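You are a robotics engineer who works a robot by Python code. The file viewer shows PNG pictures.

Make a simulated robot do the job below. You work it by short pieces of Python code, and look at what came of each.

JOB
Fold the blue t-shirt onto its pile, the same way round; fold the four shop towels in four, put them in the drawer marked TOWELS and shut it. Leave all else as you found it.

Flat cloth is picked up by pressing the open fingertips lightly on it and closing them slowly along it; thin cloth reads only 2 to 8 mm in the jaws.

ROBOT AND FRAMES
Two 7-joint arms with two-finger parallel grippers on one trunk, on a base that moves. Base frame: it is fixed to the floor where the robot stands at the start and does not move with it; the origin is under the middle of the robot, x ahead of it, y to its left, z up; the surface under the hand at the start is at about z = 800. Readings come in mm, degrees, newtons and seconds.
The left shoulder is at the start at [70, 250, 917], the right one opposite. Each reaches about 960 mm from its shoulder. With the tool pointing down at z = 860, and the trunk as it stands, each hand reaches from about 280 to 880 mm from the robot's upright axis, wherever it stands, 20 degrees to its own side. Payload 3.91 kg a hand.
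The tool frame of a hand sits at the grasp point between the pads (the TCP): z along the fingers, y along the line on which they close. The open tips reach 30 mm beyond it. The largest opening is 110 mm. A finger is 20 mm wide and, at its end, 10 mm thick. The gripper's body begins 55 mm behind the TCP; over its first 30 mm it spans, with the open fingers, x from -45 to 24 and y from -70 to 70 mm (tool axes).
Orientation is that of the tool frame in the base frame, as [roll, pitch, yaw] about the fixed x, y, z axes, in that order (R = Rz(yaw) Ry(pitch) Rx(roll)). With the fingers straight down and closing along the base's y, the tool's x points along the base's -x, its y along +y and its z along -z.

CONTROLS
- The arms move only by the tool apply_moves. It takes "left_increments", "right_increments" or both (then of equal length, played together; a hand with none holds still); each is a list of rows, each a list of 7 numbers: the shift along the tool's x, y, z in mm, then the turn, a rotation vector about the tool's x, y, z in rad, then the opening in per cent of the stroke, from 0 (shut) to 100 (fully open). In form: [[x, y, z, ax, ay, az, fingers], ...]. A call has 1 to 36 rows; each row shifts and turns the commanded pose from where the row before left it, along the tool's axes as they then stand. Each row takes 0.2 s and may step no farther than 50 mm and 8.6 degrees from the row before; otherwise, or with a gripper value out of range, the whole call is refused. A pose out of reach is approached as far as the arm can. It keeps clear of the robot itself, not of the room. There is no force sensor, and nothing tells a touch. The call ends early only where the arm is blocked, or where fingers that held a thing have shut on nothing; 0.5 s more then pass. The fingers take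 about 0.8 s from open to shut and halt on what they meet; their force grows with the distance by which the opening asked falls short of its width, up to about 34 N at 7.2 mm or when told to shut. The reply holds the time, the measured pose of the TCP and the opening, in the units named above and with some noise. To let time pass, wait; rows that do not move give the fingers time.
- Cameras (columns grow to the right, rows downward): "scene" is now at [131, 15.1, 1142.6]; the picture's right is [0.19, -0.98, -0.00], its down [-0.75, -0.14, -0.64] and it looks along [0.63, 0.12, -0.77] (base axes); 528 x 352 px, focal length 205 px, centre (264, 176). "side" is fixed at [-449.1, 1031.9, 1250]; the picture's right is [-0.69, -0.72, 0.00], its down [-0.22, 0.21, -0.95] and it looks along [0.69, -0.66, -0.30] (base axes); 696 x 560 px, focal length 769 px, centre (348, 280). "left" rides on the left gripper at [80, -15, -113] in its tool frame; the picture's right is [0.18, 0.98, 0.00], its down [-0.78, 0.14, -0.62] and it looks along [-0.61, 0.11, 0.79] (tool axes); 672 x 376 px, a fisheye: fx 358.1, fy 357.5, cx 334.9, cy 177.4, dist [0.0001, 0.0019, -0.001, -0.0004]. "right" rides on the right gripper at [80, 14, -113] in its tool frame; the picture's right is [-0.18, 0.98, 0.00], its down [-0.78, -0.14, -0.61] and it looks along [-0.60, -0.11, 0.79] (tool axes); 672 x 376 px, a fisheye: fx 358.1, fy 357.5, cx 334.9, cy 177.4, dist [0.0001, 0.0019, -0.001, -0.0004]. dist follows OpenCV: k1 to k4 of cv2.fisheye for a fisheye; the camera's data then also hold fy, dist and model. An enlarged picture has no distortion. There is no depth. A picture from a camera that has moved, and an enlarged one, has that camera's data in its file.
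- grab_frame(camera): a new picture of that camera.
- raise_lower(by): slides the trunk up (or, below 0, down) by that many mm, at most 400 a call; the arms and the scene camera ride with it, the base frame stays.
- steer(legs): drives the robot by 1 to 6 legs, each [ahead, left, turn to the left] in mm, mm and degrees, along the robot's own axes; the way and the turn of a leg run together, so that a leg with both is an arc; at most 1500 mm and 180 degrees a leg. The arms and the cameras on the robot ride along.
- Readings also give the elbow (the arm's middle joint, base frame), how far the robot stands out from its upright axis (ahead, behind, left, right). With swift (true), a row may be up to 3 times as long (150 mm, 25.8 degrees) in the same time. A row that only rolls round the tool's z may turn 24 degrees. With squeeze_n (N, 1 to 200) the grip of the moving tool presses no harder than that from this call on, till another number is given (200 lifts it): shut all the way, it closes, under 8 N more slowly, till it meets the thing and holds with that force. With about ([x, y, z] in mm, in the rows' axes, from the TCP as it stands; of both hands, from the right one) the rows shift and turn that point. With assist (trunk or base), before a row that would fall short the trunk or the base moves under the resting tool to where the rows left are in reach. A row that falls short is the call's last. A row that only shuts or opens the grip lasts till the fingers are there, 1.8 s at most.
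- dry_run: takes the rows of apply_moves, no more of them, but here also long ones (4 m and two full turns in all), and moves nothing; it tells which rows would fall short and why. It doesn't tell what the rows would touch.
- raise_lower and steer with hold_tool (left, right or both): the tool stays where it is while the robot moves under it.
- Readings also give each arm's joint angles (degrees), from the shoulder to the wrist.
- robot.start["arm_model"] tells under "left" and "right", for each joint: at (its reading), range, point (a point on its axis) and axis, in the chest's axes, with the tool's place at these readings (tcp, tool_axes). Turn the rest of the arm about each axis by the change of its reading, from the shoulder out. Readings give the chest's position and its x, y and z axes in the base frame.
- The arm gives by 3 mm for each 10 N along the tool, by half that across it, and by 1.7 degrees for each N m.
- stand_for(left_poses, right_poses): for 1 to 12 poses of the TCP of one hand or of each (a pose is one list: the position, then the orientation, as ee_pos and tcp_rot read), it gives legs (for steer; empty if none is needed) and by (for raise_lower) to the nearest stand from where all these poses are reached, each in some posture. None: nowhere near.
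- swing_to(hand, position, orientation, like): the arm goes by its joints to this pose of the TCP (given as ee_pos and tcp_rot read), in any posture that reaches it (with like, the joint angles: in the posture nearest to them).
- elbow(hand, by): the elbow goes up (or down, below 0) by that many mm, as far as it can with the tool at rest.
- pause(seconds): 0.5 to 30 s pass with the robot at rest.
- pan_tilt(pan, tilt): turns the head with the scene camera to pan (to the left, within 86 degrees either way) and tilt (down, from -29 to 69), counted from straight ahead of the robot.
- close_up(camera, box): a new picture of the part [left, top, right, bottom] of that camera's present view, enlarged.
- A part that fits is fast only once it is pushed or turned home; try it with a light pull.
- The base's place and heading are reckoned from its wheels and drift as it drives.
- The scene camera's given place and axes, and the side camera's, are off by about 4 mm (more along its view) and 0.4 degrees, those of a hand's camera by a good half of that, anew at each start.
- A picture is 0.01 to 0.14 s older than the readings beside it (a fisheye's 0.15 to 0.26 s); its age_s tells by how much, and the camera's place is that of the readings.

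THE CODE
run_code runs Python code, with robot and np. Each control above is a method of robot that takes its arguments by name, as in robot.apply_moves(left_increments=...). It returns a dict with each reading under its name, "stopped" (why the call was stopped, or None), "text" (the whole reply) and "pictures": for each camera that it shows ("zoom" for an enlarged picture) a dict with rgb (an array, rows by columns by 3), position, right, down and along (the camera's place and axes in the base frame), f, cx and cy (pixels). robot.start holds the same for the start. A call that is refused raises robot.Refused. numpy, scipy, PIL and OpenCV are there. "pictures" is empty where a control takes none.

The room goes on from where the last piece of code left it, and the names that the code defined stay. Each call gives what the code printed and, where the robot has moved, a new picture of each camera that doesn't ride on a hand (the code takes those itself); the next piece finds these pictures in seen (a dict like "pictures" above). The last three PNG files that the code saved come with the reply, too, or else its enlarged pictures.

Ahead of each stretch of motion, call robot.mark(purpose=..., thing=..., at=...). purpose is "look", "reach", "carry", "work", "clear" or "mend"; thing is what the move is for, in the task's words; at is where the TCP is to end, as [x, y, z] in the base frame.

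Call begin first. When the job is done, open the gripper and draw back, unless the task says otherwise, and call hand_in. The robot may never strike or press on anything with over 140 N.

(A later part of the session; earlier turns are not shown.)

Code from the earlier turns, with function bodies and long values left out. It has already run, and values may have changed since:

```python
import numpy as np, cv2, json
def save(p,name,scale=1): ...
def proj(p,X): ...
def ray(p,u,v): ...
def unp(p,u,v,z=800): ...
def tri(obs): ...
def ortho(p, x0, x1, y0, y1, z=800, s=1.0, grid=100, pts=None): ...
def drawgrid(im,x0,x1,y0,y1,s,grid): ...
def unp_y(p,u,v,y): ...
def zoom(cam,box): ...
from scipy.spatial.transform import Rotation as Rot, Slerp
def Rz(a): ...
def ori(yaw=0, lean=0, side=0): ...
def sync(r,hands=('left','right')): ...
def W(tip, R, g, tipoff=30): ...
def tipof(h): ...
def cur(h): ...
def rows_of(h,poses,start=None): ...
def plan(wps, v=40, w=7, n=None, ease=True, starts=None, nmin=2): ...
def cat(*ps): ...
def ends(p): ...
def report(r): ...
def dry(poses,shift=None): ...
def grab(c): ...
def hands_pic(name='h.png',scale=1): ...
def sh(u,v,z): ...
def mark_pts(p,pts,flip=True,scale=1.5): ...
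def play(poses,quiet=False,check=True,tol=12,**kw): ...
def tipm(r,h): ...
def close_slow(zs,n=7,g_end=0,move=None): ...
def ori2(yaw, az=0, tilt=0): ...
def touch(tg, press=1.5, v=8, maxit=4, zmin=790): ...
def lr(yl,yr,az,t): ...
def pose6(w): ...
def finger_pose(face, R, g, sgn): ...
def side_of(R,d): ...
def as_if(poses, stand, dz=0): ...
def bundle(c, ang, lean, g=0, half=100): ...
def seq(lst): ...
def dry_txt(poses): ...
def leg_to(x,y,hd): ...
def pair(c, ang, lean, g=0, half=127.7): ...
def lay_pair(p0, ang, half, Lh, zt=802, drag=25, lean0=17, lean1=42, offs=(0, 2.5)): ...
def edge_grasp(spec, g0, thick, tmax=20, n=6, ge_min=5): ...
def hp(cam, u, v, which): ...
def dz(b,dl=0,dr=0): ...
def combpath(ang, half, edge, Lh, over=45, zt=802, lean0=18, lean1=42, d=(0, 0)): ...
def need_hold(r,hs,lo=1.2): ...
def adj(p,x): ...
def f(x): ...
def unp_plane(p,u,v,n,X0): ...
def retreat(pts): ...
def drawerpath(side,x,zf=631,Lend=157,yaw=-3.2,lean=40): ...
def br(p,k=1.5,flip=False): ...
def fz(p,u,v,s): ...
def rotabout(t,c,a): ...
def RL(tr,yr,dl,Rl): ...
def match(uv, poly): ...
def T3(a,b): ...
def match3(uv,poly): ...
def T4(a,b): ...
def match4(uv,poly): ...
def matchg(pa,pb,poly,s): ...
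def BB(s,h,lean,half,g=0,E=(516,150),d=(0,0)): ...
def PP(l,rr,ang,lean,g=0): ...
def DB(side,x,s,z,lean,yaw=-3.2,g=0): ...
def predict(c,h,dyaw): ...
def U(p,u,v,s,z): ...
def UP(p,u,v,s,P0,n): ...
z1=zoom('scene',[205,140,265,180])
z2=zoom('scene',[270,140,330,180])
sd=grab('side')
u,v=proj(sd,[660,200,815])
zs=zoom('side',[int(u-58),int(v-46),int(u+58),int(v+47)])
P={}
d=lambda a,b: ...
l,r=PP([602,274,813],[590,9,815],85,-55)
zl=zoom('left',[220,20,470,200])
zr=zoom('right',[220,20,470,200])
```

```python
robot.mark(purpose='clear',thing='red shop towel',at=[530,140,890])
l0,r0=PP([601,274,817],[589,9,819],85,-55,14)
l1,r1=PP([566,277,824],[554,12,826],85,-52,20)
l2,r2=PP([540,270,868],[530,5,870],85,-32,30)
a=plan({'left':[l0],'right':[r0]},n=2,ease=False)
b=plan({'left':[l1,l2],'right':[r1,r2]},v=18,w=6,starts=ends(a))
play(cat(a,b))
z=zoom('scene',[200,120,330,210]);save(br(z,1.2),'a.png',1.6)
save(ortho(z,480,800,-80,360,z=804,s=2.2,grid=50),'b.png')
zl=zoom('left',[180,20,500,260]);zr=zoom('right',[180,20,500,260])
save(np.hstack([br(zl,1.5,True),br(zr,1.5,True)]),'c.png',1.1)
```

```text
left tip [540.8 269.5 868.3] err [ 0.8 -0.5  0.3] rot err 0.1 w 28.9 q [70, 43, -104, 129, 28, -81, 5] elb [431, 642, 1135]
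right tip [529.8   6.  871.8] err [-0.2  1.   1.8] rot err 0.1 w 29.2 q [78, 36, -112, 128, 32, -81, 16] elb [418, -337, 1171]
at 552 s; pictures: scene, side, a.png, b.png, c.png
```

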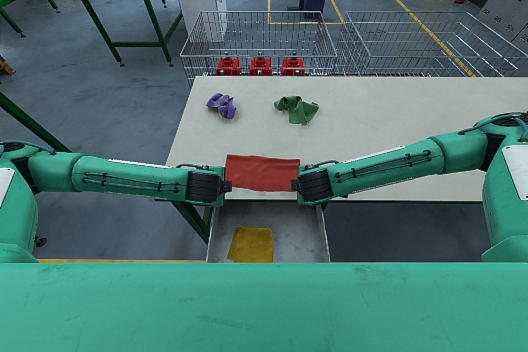

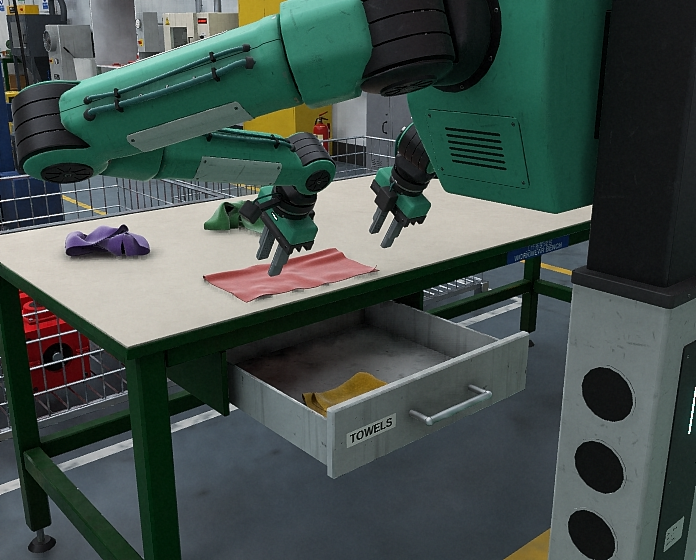

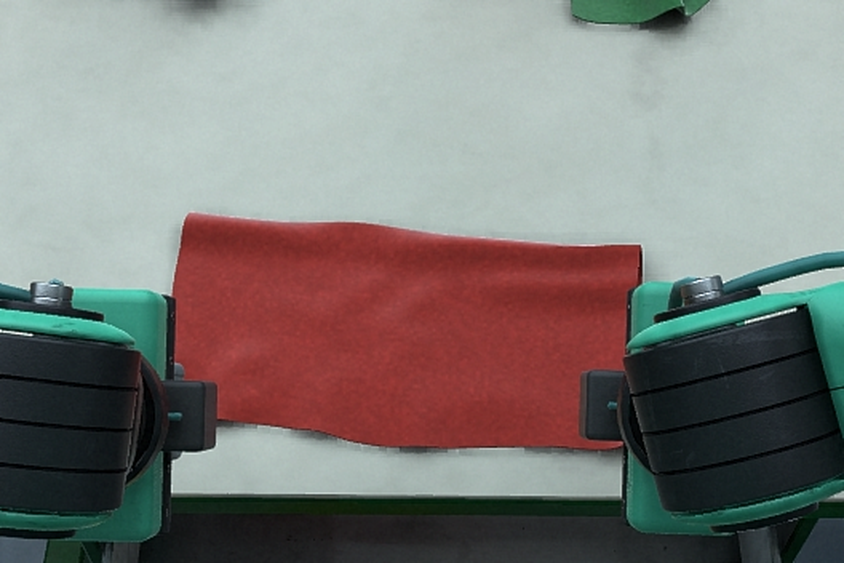

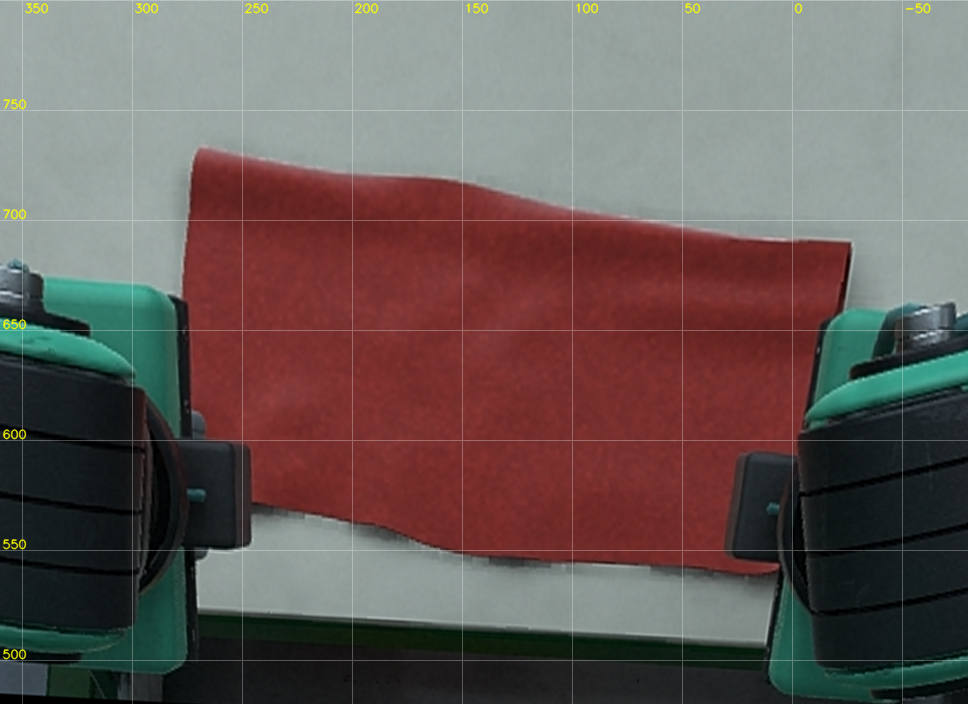

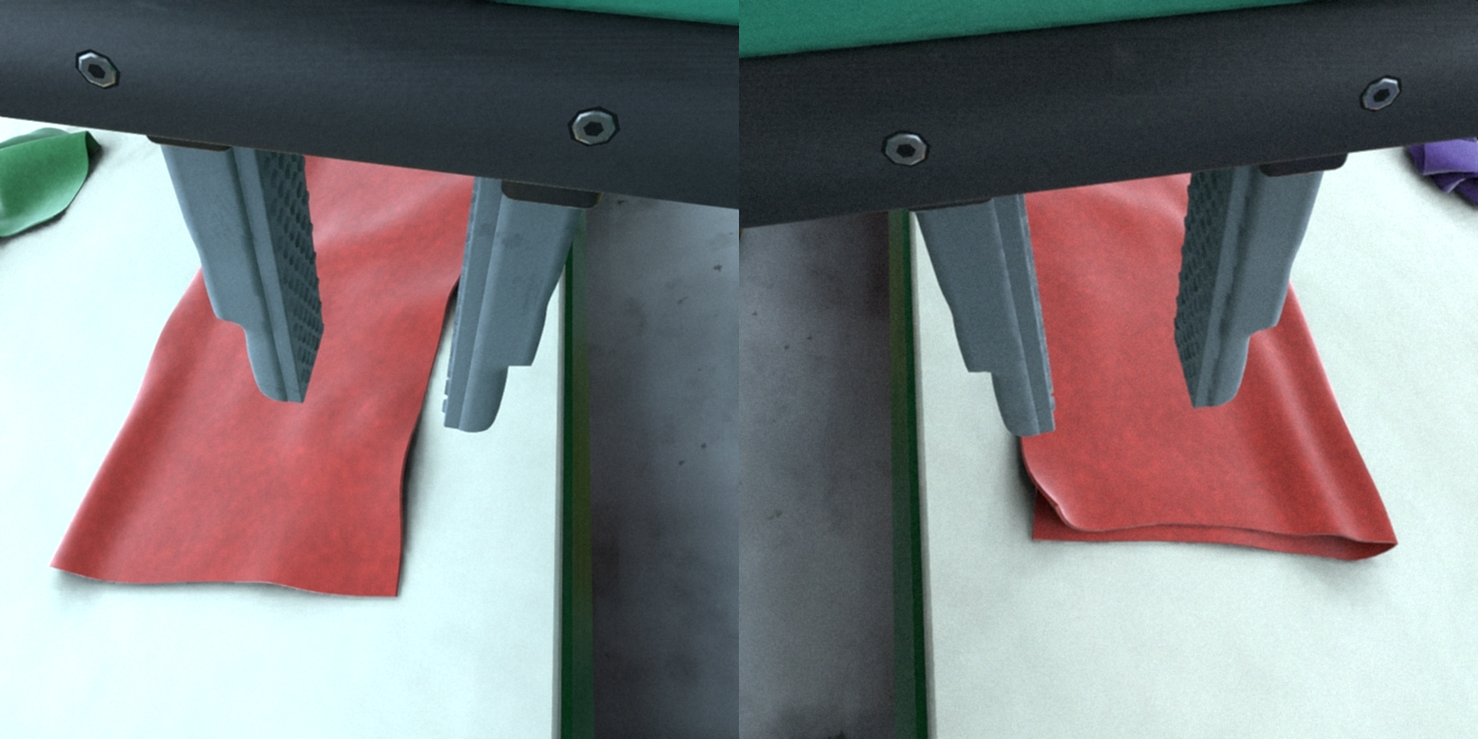

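```python
def UR(u,v,z): return U(zr,u-739.2,v,1.1,z)
print('lower near',UR(1033,540,805),'lower mid',UR(1220,540,805),'lower far',UR(1360,560,805),'foldtip',UR(1397,545,815),'top',UR(1075,528,809),UR(1150,528,809),UR(1250,527,810),'topcorner',UR(1035,488,820))
print('left',U(zl,398,596,1.1,803),U(zl,52,565,1.1,804))
```

```text
lower near [538.3  -4.3 805. ] lower mid [607.6  -9.  805. ] lower far [673.3 -21.1 805. ] foldtip [684.8 -19.9 815. ] top [550.2  -3.1 809. ] [577.   -4.7 809. ] [618.1  -7.2 810. ] topcorner [533.2   4.7 820. ]
left [572.8 294.  803. ] [739.  271.4 804. ]
at 552 s; pictures: none, as the robot has not moved
```

```python
def uv2(a): return np.array([np.cos(np.radians(a)),np.sin(np.radians(a)),0.])
def pairR(phi,lam,lean=0):
    # phi: azimuth from left hand to right hand; lam: wrists lean apart; lean: wrists toward phi+90 (the strip's side)
    T=Rot.from_rotvec(uv2(phi+180)*np.radians(lean))
    return T*ori2(phi,phi+180,lam),T*ori2(phi+180,phi,lam)
def PAIR(c,phi,sep,lam,lean=0,g=0):
    Rl,Rr=pairR(phi,lam,lean);c=np.array(c,float);u=uv2(phi)
    return W(c-u*sep/2,Rl,g),W(c+u*sep/2,Rr,g)
def two(ws): return {'left':[w[0] for w in ws],'right':[w[1] for w in ws]}
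print(pairR(-7,0,20)[0].apply([0,0,-1]),pairR(-7,8,0)[0].apply([0,0,-1]))
for lam in (0,4,7,10):
    pre=PAIR([612,-4,840],-7,107,lam,-6,42);dn=PAIR([612,-4,804],-7,107,lam,-6,42)
    mid=(W([545,170,880],ori2(-55,180,18),38),W([620,-15,880],ori2(130,0,0),38))
    a=plan(two([mid,pre,dn]))
    b=plan(two([PAIR([612,30,880],-12,107,lam),PAIR([560,50,1000],-50,107,lam),PAIR([450,15,1040],-85,107,lam),PAIR([360,5,990],-93.2,107,lam)]),starts=ends(a))
    c=plan(two([PAIR([360,5,920],-93.2,107,lam),PAIR([490,-2,770],-93.2,107,lam,-12),PAIR([365,5,665],-93.2,107,lam,-10)]),starts=ends(b))
    print(lam,len(a['left']),len(b['left']),len(c['left']));dry(cat(a,b,c))
```

```text
[0.04168177 0.33947078 0.93969262] [-0.13813573  0.01696093  0.99026807]
0 18 17 13
right hand would fall short: row 26, 27, 28 (row 26: joint 4 at its end (1 is at the shoulder); short by 24.0 mm and 2.0 degrees; another posture of the arm reaches the last pose; with assist the robot looks for a place from which the rows are in reach)
4 18 17 13
right hand would fall short: row 26, 27, 28 (row 26: joint 4 at its end (1 is at the shoulder); short by 28.0 mm and 2.0 degrees; another posture of the arm reaches the last pose; with assist the robot looks for a place from which the rows are in reach)
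7 18 17 13
right hand would fall short: row 26, 27, 28 (row 26: joint 4 at its end (1 is at the shoulder); short by 31.0 mm and 2.0 degrees; another posture of the arm reaches the last pose; with assist the robot looks for a place from which the rows are in reach)
10 18 17 13
right hand would fall short: row 26, 27, 28 (row 26: joint 4 at its end (1 is at the shoulder); short by 32.0 mm and 2.0 degrees; another posture of the arm reaches the last pose; with assist the robot looks for a place from which the rows are in reach)
at 552 s; pictures: scene, side
```

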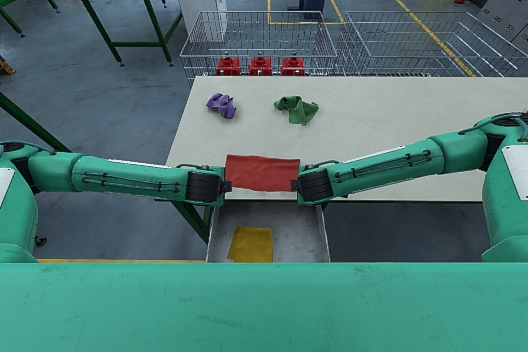

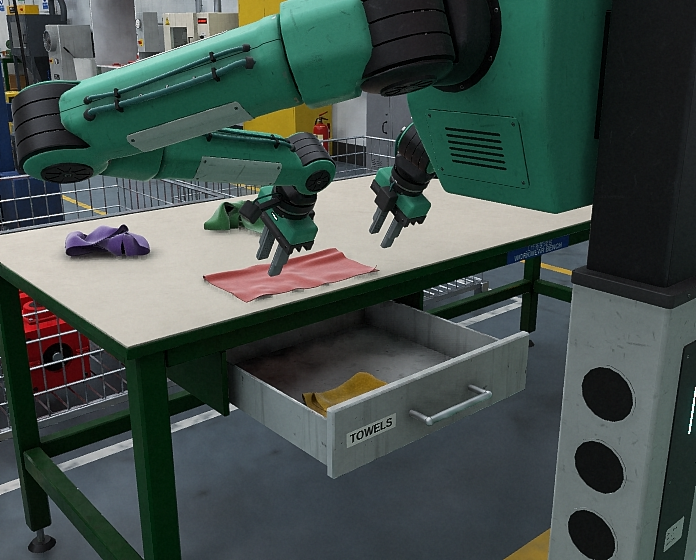

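```python
lam=4
pre=PAIR([612,-2,832],-7,107,lam,-6,42)
mid=(W([545,170,880],ori2(-55,180,18),38),W([620,-15,880],ori2(130,0,0),38))
a=plan(two([mid,pre]))
b=plan(two([PAIR([612,30,880],-12,107,lam),PAIR([570,50,1000],-50,107,lam),PAIR([470,15,1075],-88,107,lam,4),PAIR([400,5,1040],-93.2,107,lam,8),PAIR([370,5,930],-93.2,107,lam,8)]),starts=ends(a))
print(dry_txt({h:cat(a,b)[h][::2] for h in a}))
robot.mark(purpose='reach',thing='red shop towel',at=[612,-2,834])
play(a)
zl=zoom('left',[200,30,480,240]);zr=zoom('right',[200,30,480,240])
save(np.hstack([br(zl,1.5,True),br(zr,1.5,True)]),'c.png',1.1)
```

```text
every row is in reach
left tip [560.5   3.6 831.6] err [ 1.8 -1.  -0.4] rot err 0.3 w 41.0 q [57, -2, -79, 80, 50, -100, 73] elb [465, 347, 1031]
right tip [665.5  -8.5 833. ] err [ 0.5 -0.1  0.9] rot err 0.4 w 41.3 q [83, 29, -109, 83, 94, -64, -123] elb [452, -292, 1197]
at 556 s; pictures: scene, side, c.png
```

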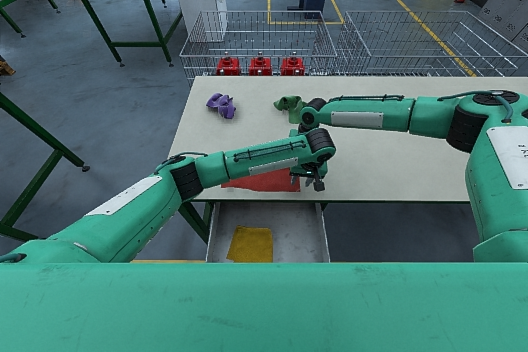

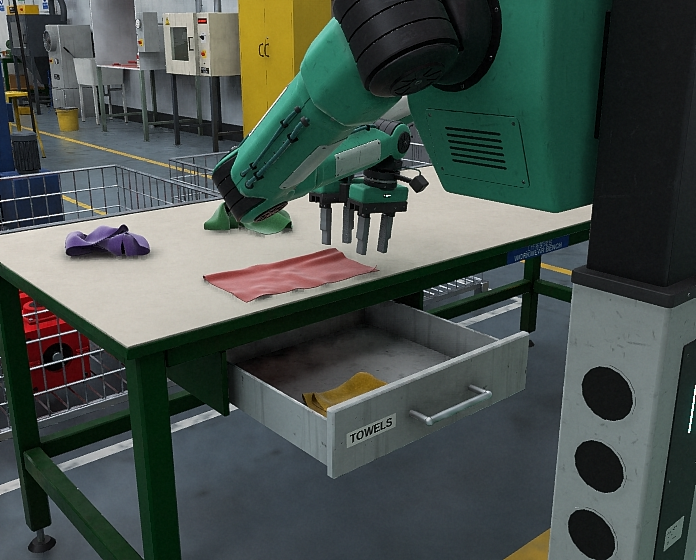

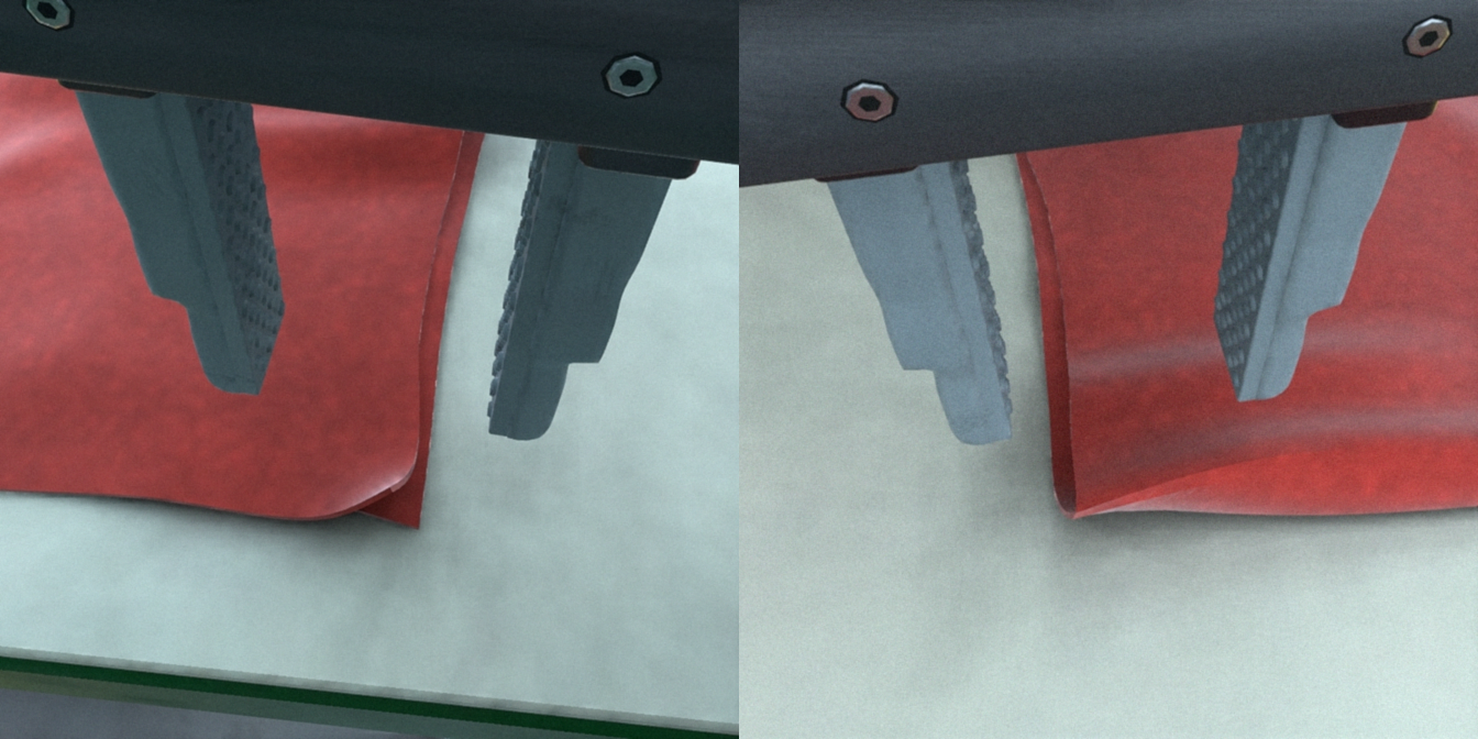

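```python
print('L low corner',U(zl,419,528,1.1,802),'edge',U(zl,435,390,1.1,802),U(zl,452,270,1.1,802),'top edge',U(zl,420,390,1.1,805),U(zl,436,260,1.1,805),'near edge',U(zl,310,520,1.1,805),U(zl,150,498,1.1,805))
print('R low',UR(1056,490,805),UR(1048,400,805),UR(1040,280,805),'top',UR(1070,400,812),UR(1062,270,809),'fold',UR(1077,517,815),UR(1250,514,812))
```

```text
L low corner [543.2  -1.7 802. ] edge [576.5  -4.5 802. ] [613.2  -8.3 802. ] top edge [574.5  -1.3 805. ] [614.1  -4.3 805. ] near edge [543.2  20.4 805. ] [547.7  55.4 805. ]
R low [671.3 -21.3 805. ] [649.3 -17.7 805. ] [613.7 -11.1 805. ] top [654.9 -14.3 812. ] [615.   -5.8 809. ] fold [682.7 -20.4 815. ] [689.5  13.8 812. ]
at 556 s; pictures: none, as the robot has not moved
```

```python
def edge_grasp2(spec,phi,lam,g0,thick,tmax=20,n=6,ge_min=5):
    # spec {hand:(inner face xy, z guess)}; the strip lies toward phi+90
    t0=np.degrees(np.arcsin(max(thick-1,0)/g0));tg={};sg={}
    Rof=lambda h,t: pairR(phi,lam,-t)[0 if h=='left' else 1]
    for h,(xy,zg) in spec.items():
        R=Rof(h,t0);sg[h]=side_of(R,uv2(phi+90))
        w=finger_pose([*xy,zg],R,g0,sg[h]);t=w[0]+R.apply([0,0,30]);tg[h]=(t[0],t[1],t[2],R,g0)
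    c=touch(tg,v=12);out={};print(c,{h:tg[h][2] for h in tg})
    for h,(xy,zg) in spec.items():
        z=zg+c[h]-tg[h][2]-1.6;ps=[]
        for g in list(np.linspace(g0,0,n+1)[1:])+[0]:
            ge=max(g,ge_min);t=min(np.degrees(np.arcsin(min(max(thick-1,0)/ge,1))),tmax)
            w=finger_pose([*xy,z+(t-t0)*.08],Rof(h,t),ge,sg[h]);ps.append((w[0],w[1],g))
        out[h]=ps
    return out
robot.mark(purpose='reach',thing='red shop towel',at=[614,12,832])
cl=edge_grasp2({'left':((563,26),804),'right':((670,8),807)},-8,4,42,4,tmax=14)
zl=zoom('left',[230,50,450,220]);zr=zoom('right',[230,50,450,220])
r=play(cl)
zl2=zoom('left',[230,50,450,220]);zr2=zoom('right',[230,50,450,220])
save(np.vstack([np.hstack([br(zl,1.6,True),br(zr,1.6,True)]),np.hstack([br(zl2,1.6,True),br(zr2,1.6,True)])]),'c.png',0.9)
```

```text
left tip [561.9   5.1 800.1] err [ 1.9 -0.2  1.5] rot err 0.3 w 40.8 q [55, -2, -80, 79, 48, -95, 71] elb [457, 353, 1018]
right tip [667.  -12.2 806.6] err [0.  0.5 2.5] rot err 0.3 w 41.0 q [82, 27, -111, 80, 93, -63, -122] elb [456, -282, 1187]
{'left': np.float64(800.050216288289), 'right': np.float64(806.5647848958719)} {'left': np.float64(802.5), 'right': np.float64(805.5)}
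left tip [564.4  21.6 801.5] err [ 1.7 -1.8  1.4] rot err 0.3 w 7.0 q [56, -4, -83, 76, 47, -102, 71] elb [461, 336, 1028]
right tip [669.3   5.5 808.5] err [-0.2 -0.2  1.8] rot err 0.3 w 3.5 q [79, 30, -106, 81, 96, -58, -128] elb [444, -299, 1170]
at 565 s; pictures: scene, side, c.png
```

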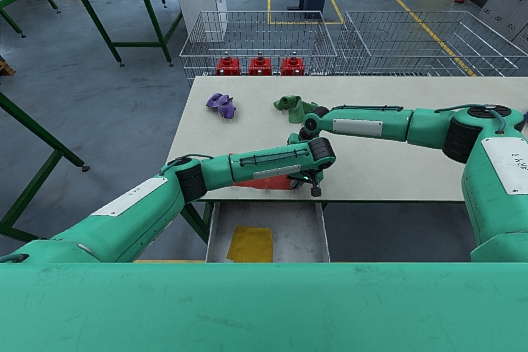

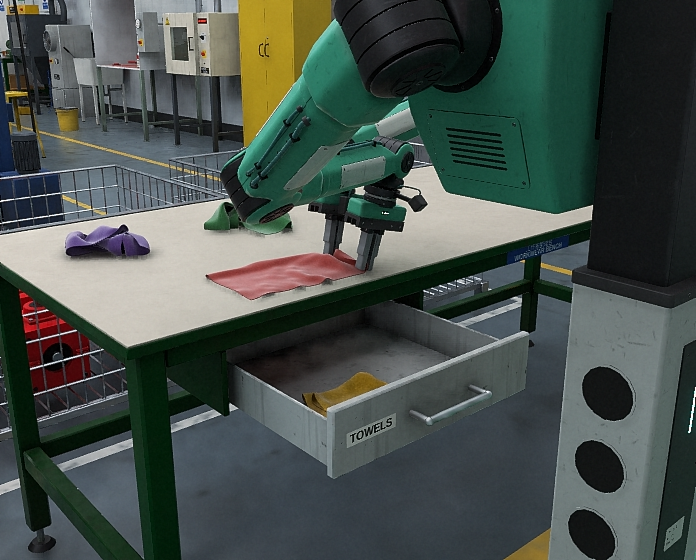

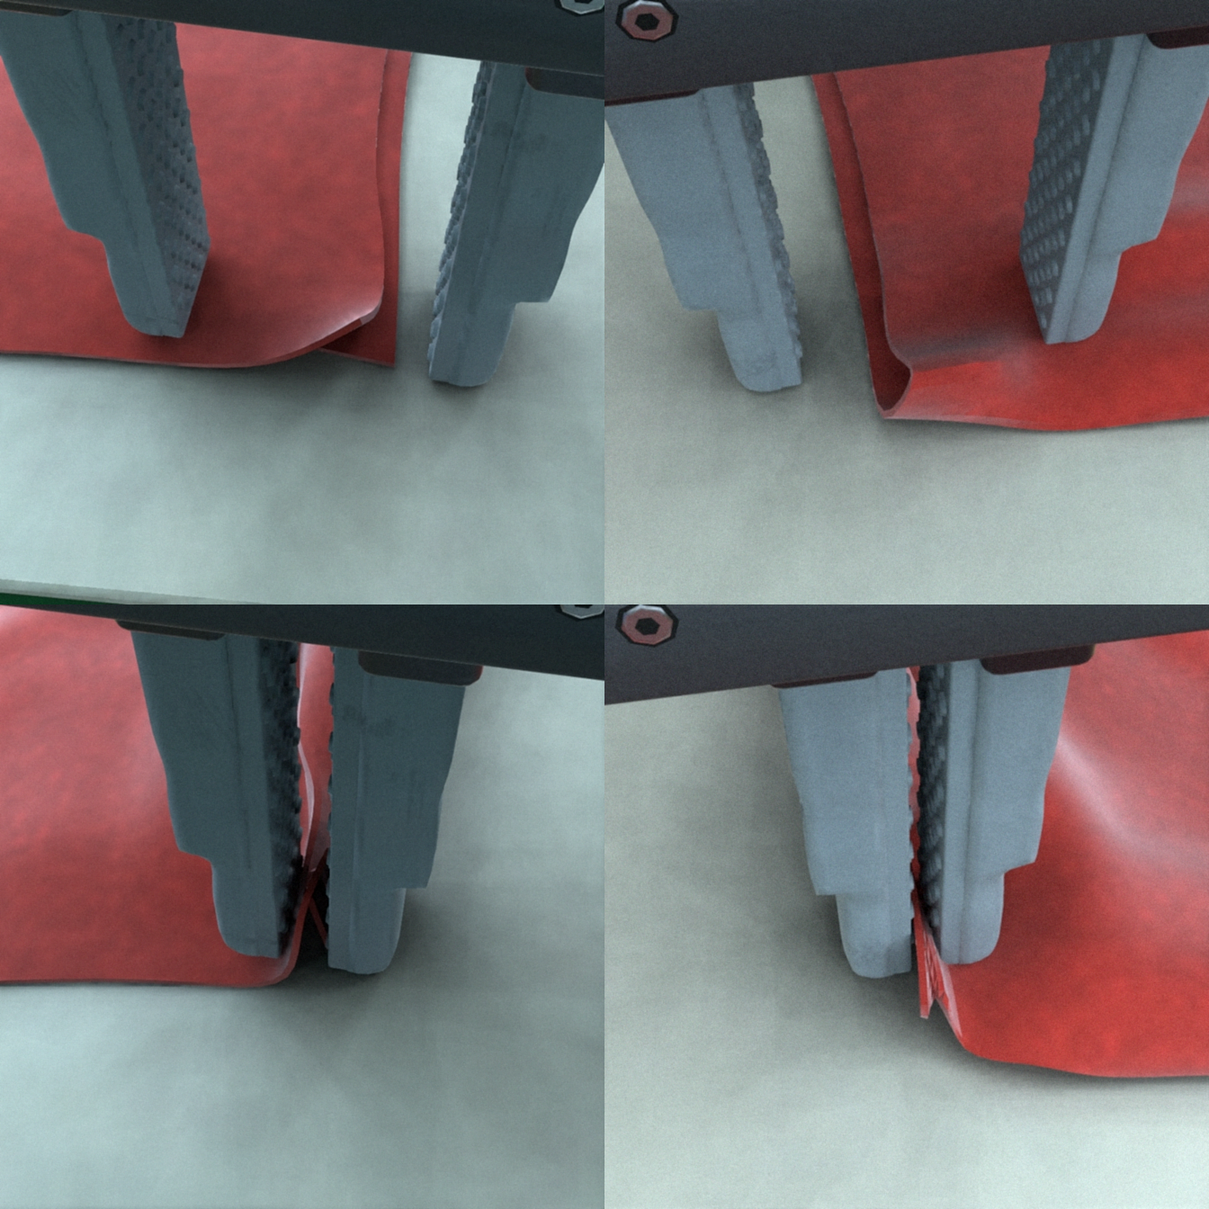

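```python
robot.mark(purpose='carry',thing='red shop towel',at=[600,50,940])
sep=107
a=plan(two([PAIR([617,22,835],-8,sep,4,-10),PAIR([612,50,905],-18,sep,4,-6)]),v=25,w=5)
r=play(a)
sd=grab('side');u,v=proj(sd,[620,130,850]);zs=zoom('side',[int(u-100),int(v-70),int(u+100),int(v+70)]);save(br(zs,1.2),'b.png',1.3)
zl=zoom('left',[150,0,520,260]);zr=zoom('right',[150,0,520,260])
save(np.hstack([br(zl,1.5,True),br(zr,1.5,True)]),'c.png',1.0)
```

```text
left tip [563.1  66.8 905.2] err [2.1 0.2 0.2] rot err 0.3 w 6.5 q [66, 8, -80, 95, 60, -102, 67] elb [497, 416, 1085]
right tip [662.7  34.2 906.4] err [-0.2  0.6  1.3] rot err 0.5 w 3.0 q [90, 27, -107, 88, 96, -67, -106] elb [461, -282, 1238]
at 567 s; pictures: scene, side, b.png, c.png
```

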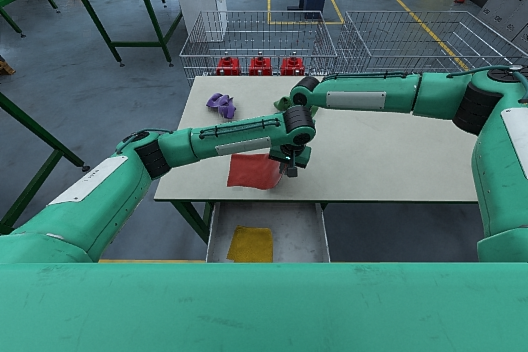

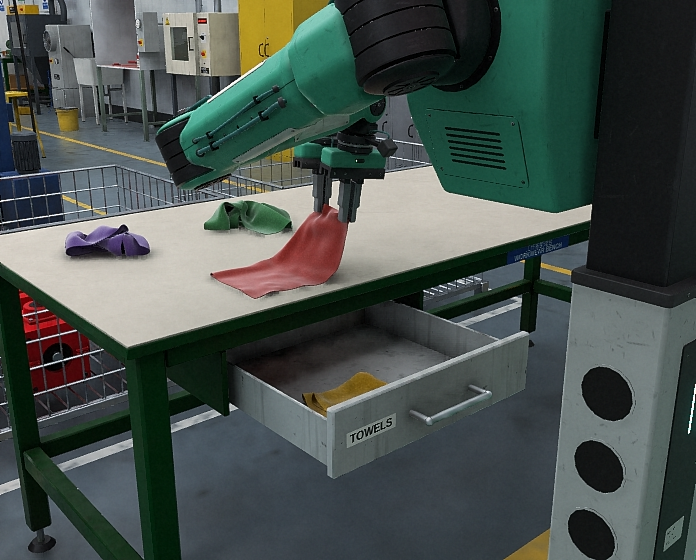

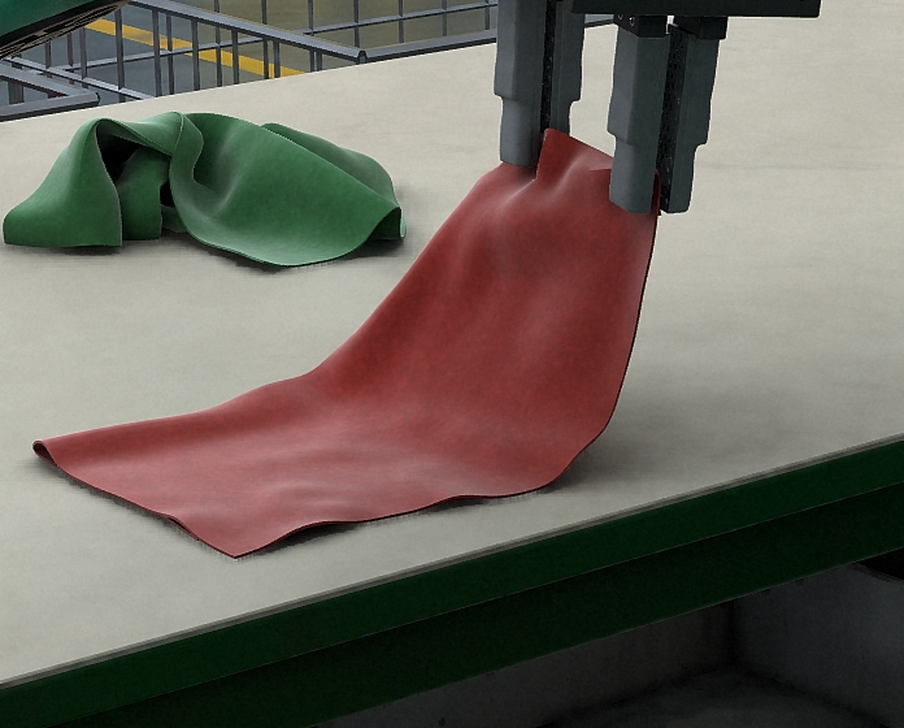

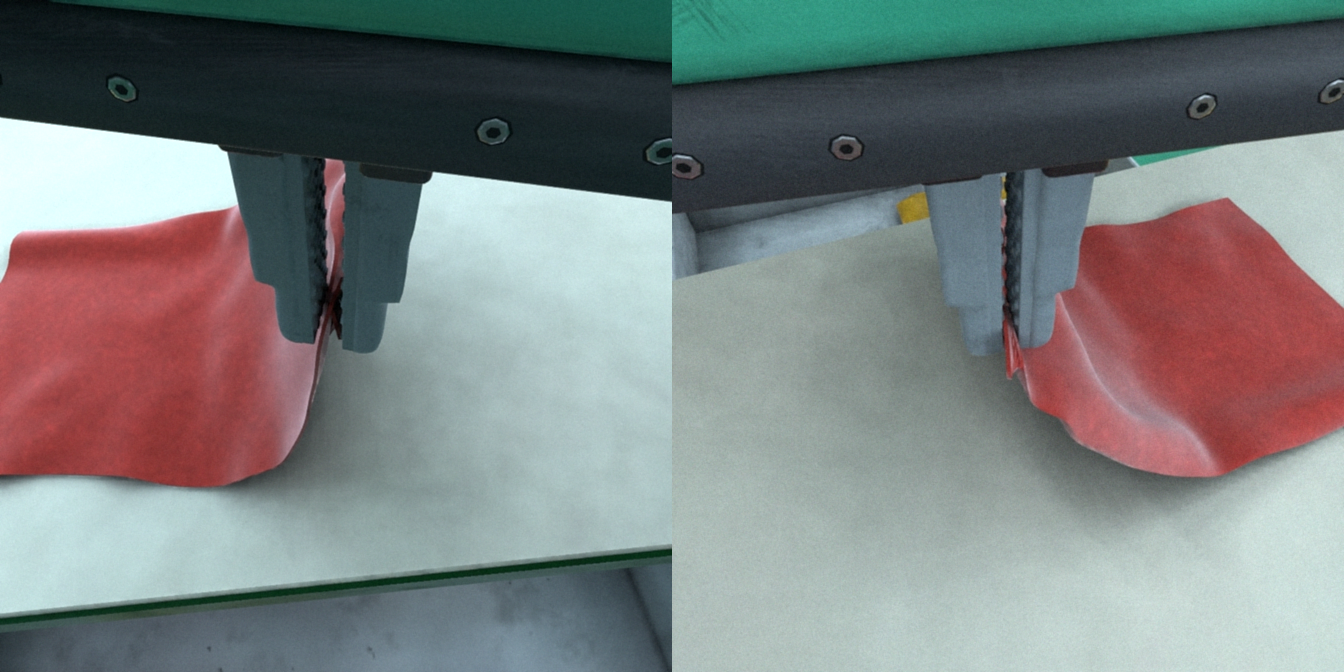

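```python
robot.mark(purpose='carry',thing='red shop towel',at=[372,5,965])
b=plan(two([PAIR([600,90,1000],-38,sep,4,-2),PAIR([555,70,1070],-65,sep,4,0),PAIR([470,25,1088],-88,sep,4,4),PAIR([400,7,1040],-93.2,sep,4,8),PAIR([365,6,940],-93.2,sep,4,10)]),v=35,w=6)
r=play(b)
sd=grab('side');u,v=proj(sd,[380,6,800]);zs=zoom('side',[int(u-130),int(v-120),int(u+130),int(v+120)]);save(br(zs,1.3),'b.png',1.3)
L,R=hands_pic('c.png',1.2)
```

```text
left tip [369.4  59.1 940. ] err [ 1.5 -0.4  0. ] rot err 0.4 w 6.2 q [73, 10, -90, 117, 82, -89, 18] elb [513, 426, 1127]
right tip [362.6 -46.8 941. ] err [0.6 0.5 1. ] rot err 0.3 w 3.0 q [100, 51, -120, 140, 88, -67, -4] elb [354, -411, 1283]
at 572 s; pictures: scene, side, b.png, c.png
```

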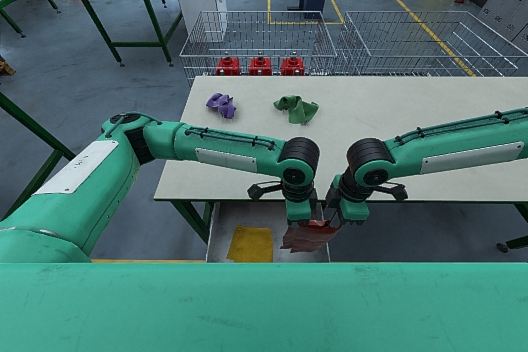

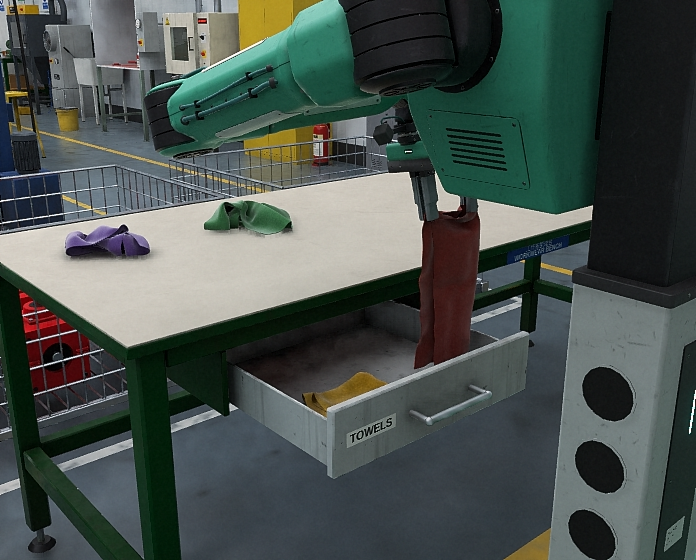

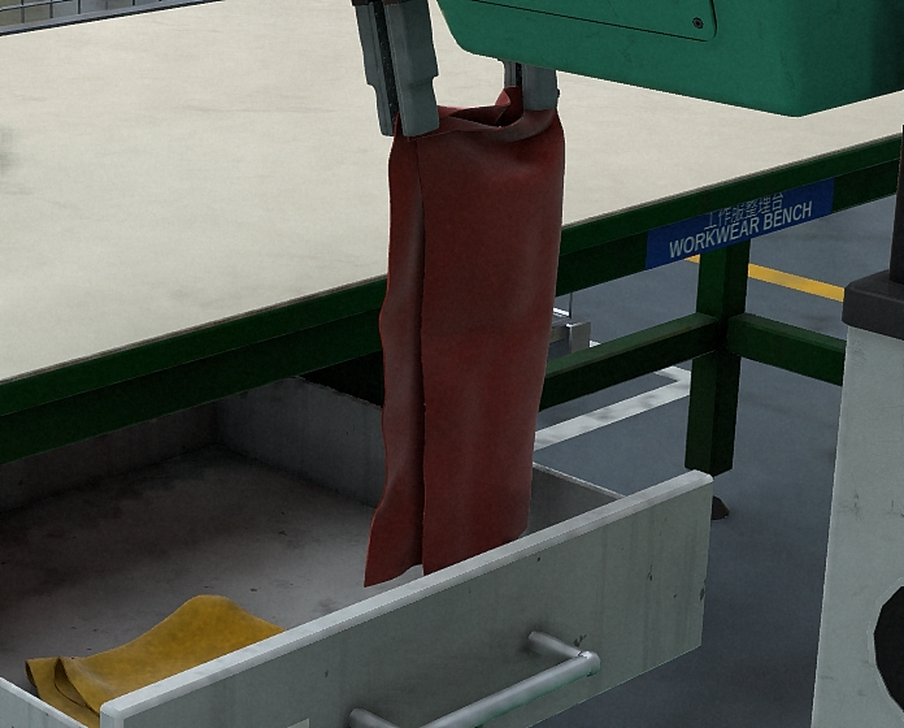

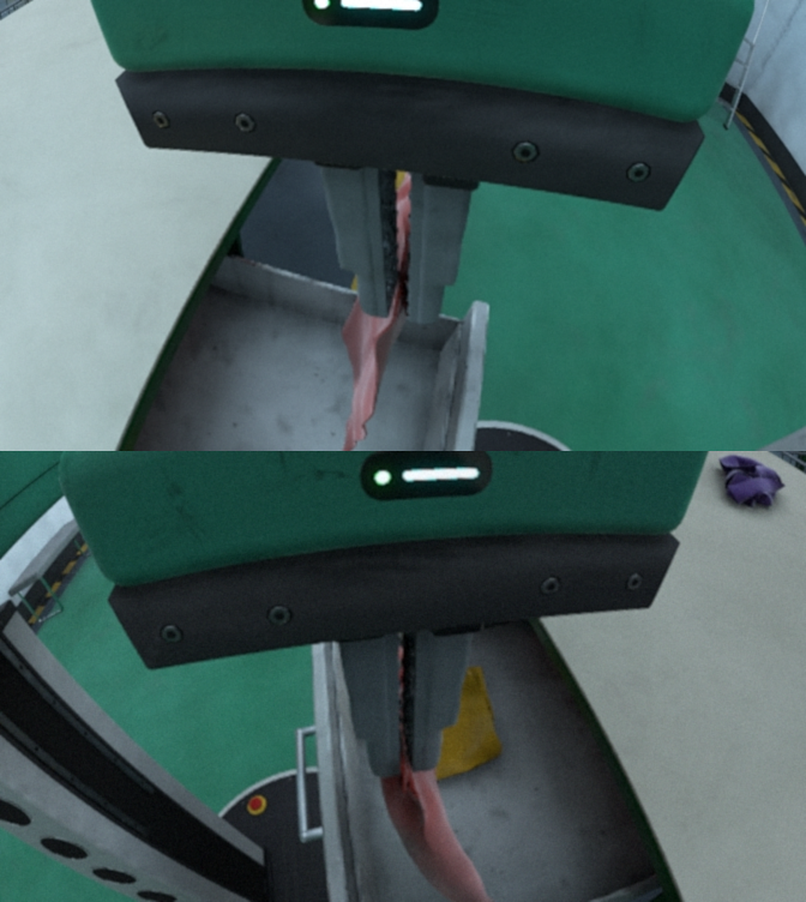

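```python
z=zoom('scene',[255,195,355,265]);save(br(z,1.8),'a.png',2)
print(z['rgb'].shape)
```

```text
(352, 528, 3)
at 572 s; pictures: a.png
```

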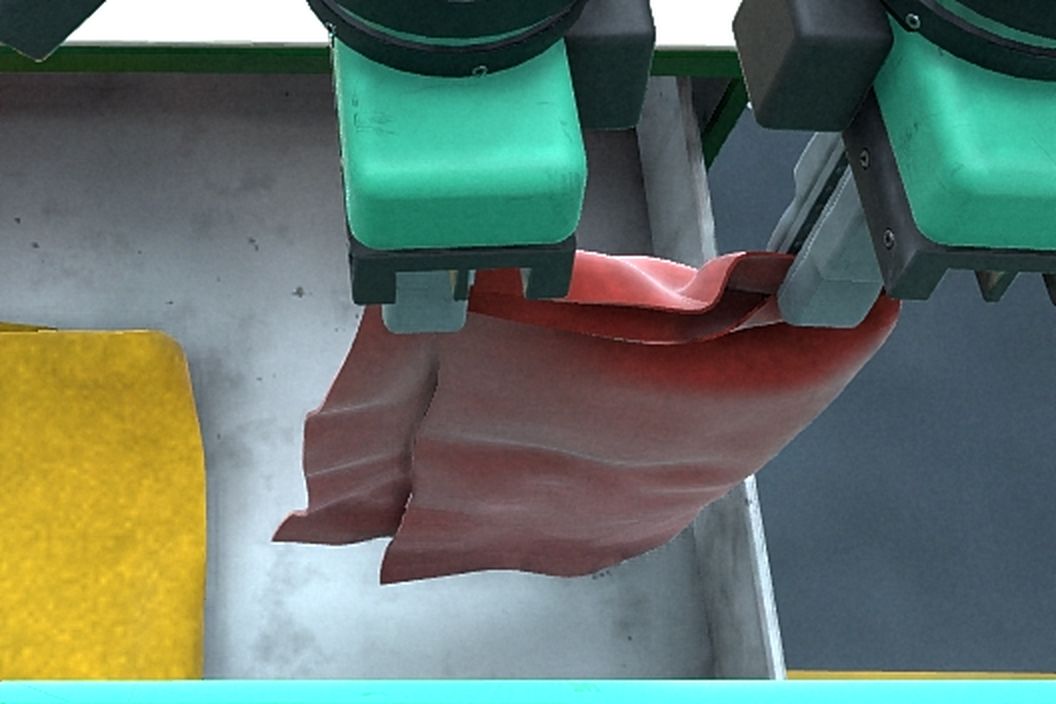

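```python
print(tri([(z,273/2,540/2),(zs,364/1.3,587/1.3)]))
for nm,(u,v) in dict(far=(273,540),near=(381,583),mid=(590,575),r=(670,542)).items(): print(nm,unp(z,u/2,v/2,652).round(1))
print('yellow',unp(z,205/2,480/2,640),unp(z,170/2,332/2,640),'wall foot',unp(z,712/2,670/2,630),unp(z,650/2,250/2,630))
```

```text
(array([373.48947478,  81.29097883, 681.53871104]), [4.783140152129025, 4.7831401521290315])
far [376.9  75.9 652. ]
near [359.   36.7 652. ]
mid [357.7 -42.6 652. ]
r [368.1 -75.3 652. ]
yellow [404.24079447  99.4464676  640.        ] [464.78353724 109.16309129 640.        ] wall foot [325.7863681  -87.65023368 630.        ] [493.16426155 -97.10407285 630.        ]
at 572 s; pictures: none, as the robot has not moved
```

```python
def DP(x,z,lean,y0=10,g=0,sep_=None): return PAIR([x,y0-0.056*(x-365),z],-93.2,sep_ or sep,4,lean,g)
robot.mark(purpose='work',thing='red shop towel',at=[420,7,880])
b=plan(two([DP(330,926,15),DP(348,908,12),DP(385,880,5),DP(420,846,-3)]),v=22,w=6)
r=play(b)
sd=grab('side');u,v=proj(sd,[380,6,760]);zs=zoom('side',[int(u-110),int(v-100),int(u+110),int(v+100)]);save(br(zs,1.4),'b.png',1.3)
z=zoom('scene',[255,195,355,265]);save(br(z,1.8),'a.png',1.6)
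L,R=hands_pic('c.png',1.2)
```

```text
left tip [424.6  60.  846.9] err [ 1.8 -0.5  0.9] rot err 0.4 w 4.1 q [69, 10, -99, 112, 62, -83, 14] elb [503, 434, 1100]
right tip [416.9 -45.2 847.5] err [0.1 1.1 1.5] rot err 0.6 w 3.0 q [90, 46, -125, 133, 61, -61, 4] elb [379, -391, 1233]
at 575 s; pictures: scene, side, b.png, a.png, c.png
```

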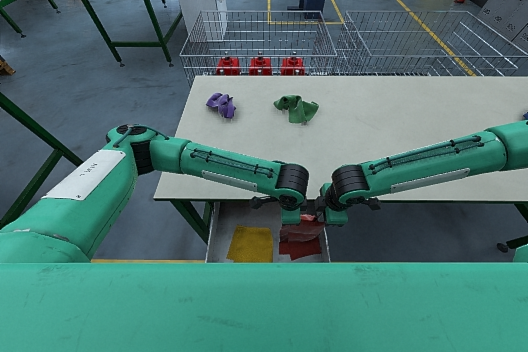

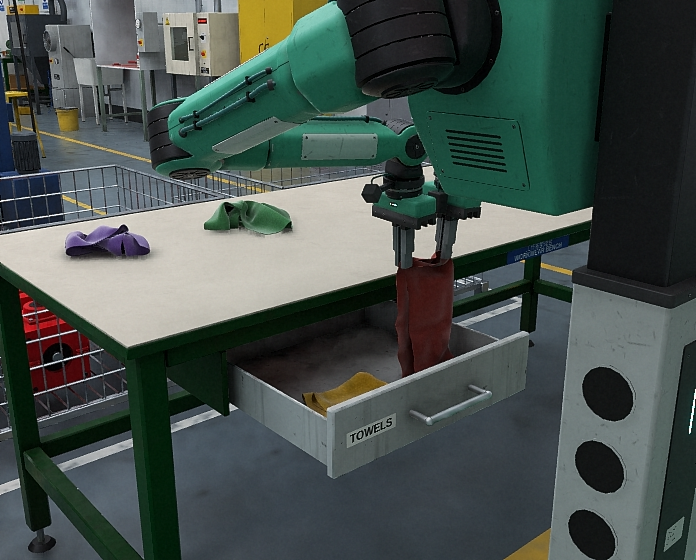

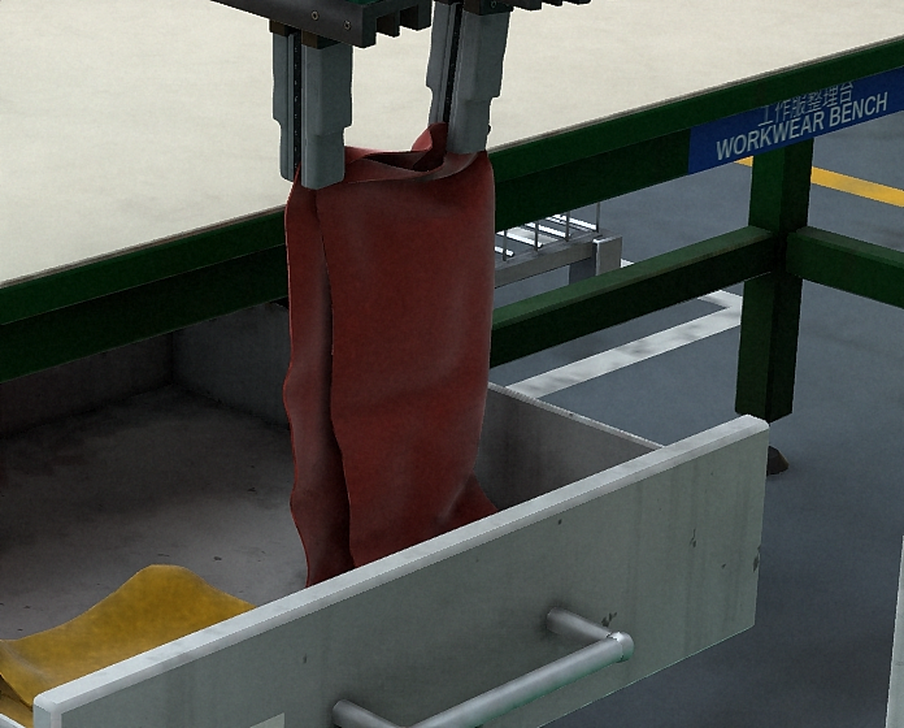

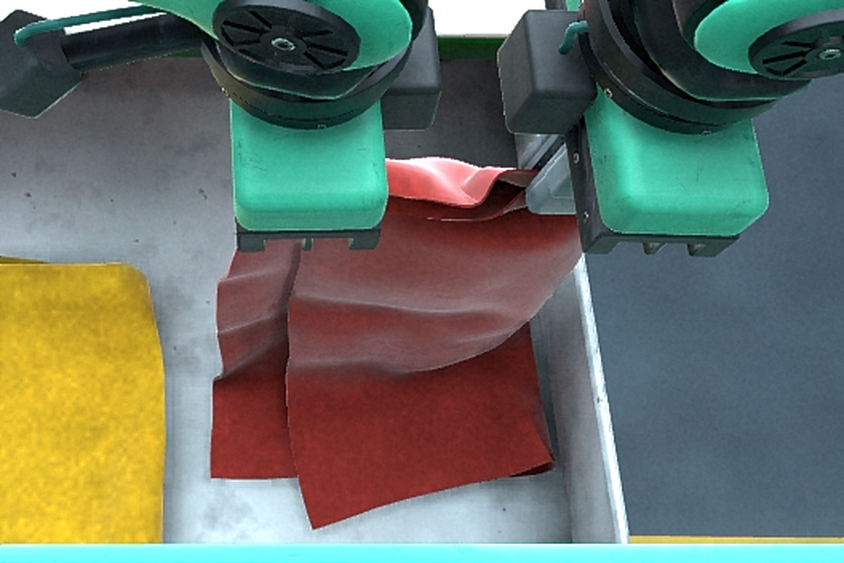

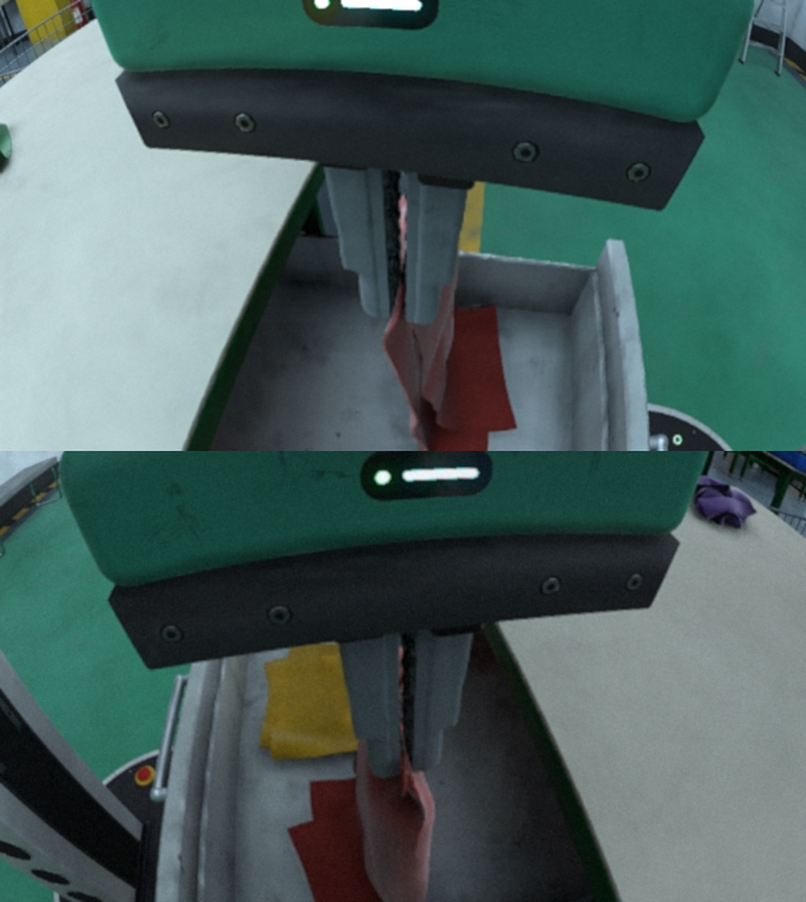

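```python
for nm,(u,v) in dict(outer=(211,478),inner=(314,528),fold=(553,462),o2=(214,378),i2=(287,380),f2=(528,323)).items(): print(nm,unp(z,u/1.6,v/1.6,633).round(1))
zl=zoom('left',[250,60,420,200]);save(br(zl,1.8,True),'a.png',1.2)
u,v=proj(sd,[424,30,846]);zs=zoom('side',[int(u-45),int(v-35),int(u+45),int(v+35)]);save(br(zs,1.8),'b.png',1.3)
```

```text
outer [360.   80.2 633. ]
inner [334.9  33.6 633. ]
fold [358.6 -85.4 633. ]
o2 [407.4  74.3 633. ]
i2 [404.4  38.2 633. ]
f2 [426.3 -86.8 633. ]
at 575 s; pictures: a.png, b.png
```

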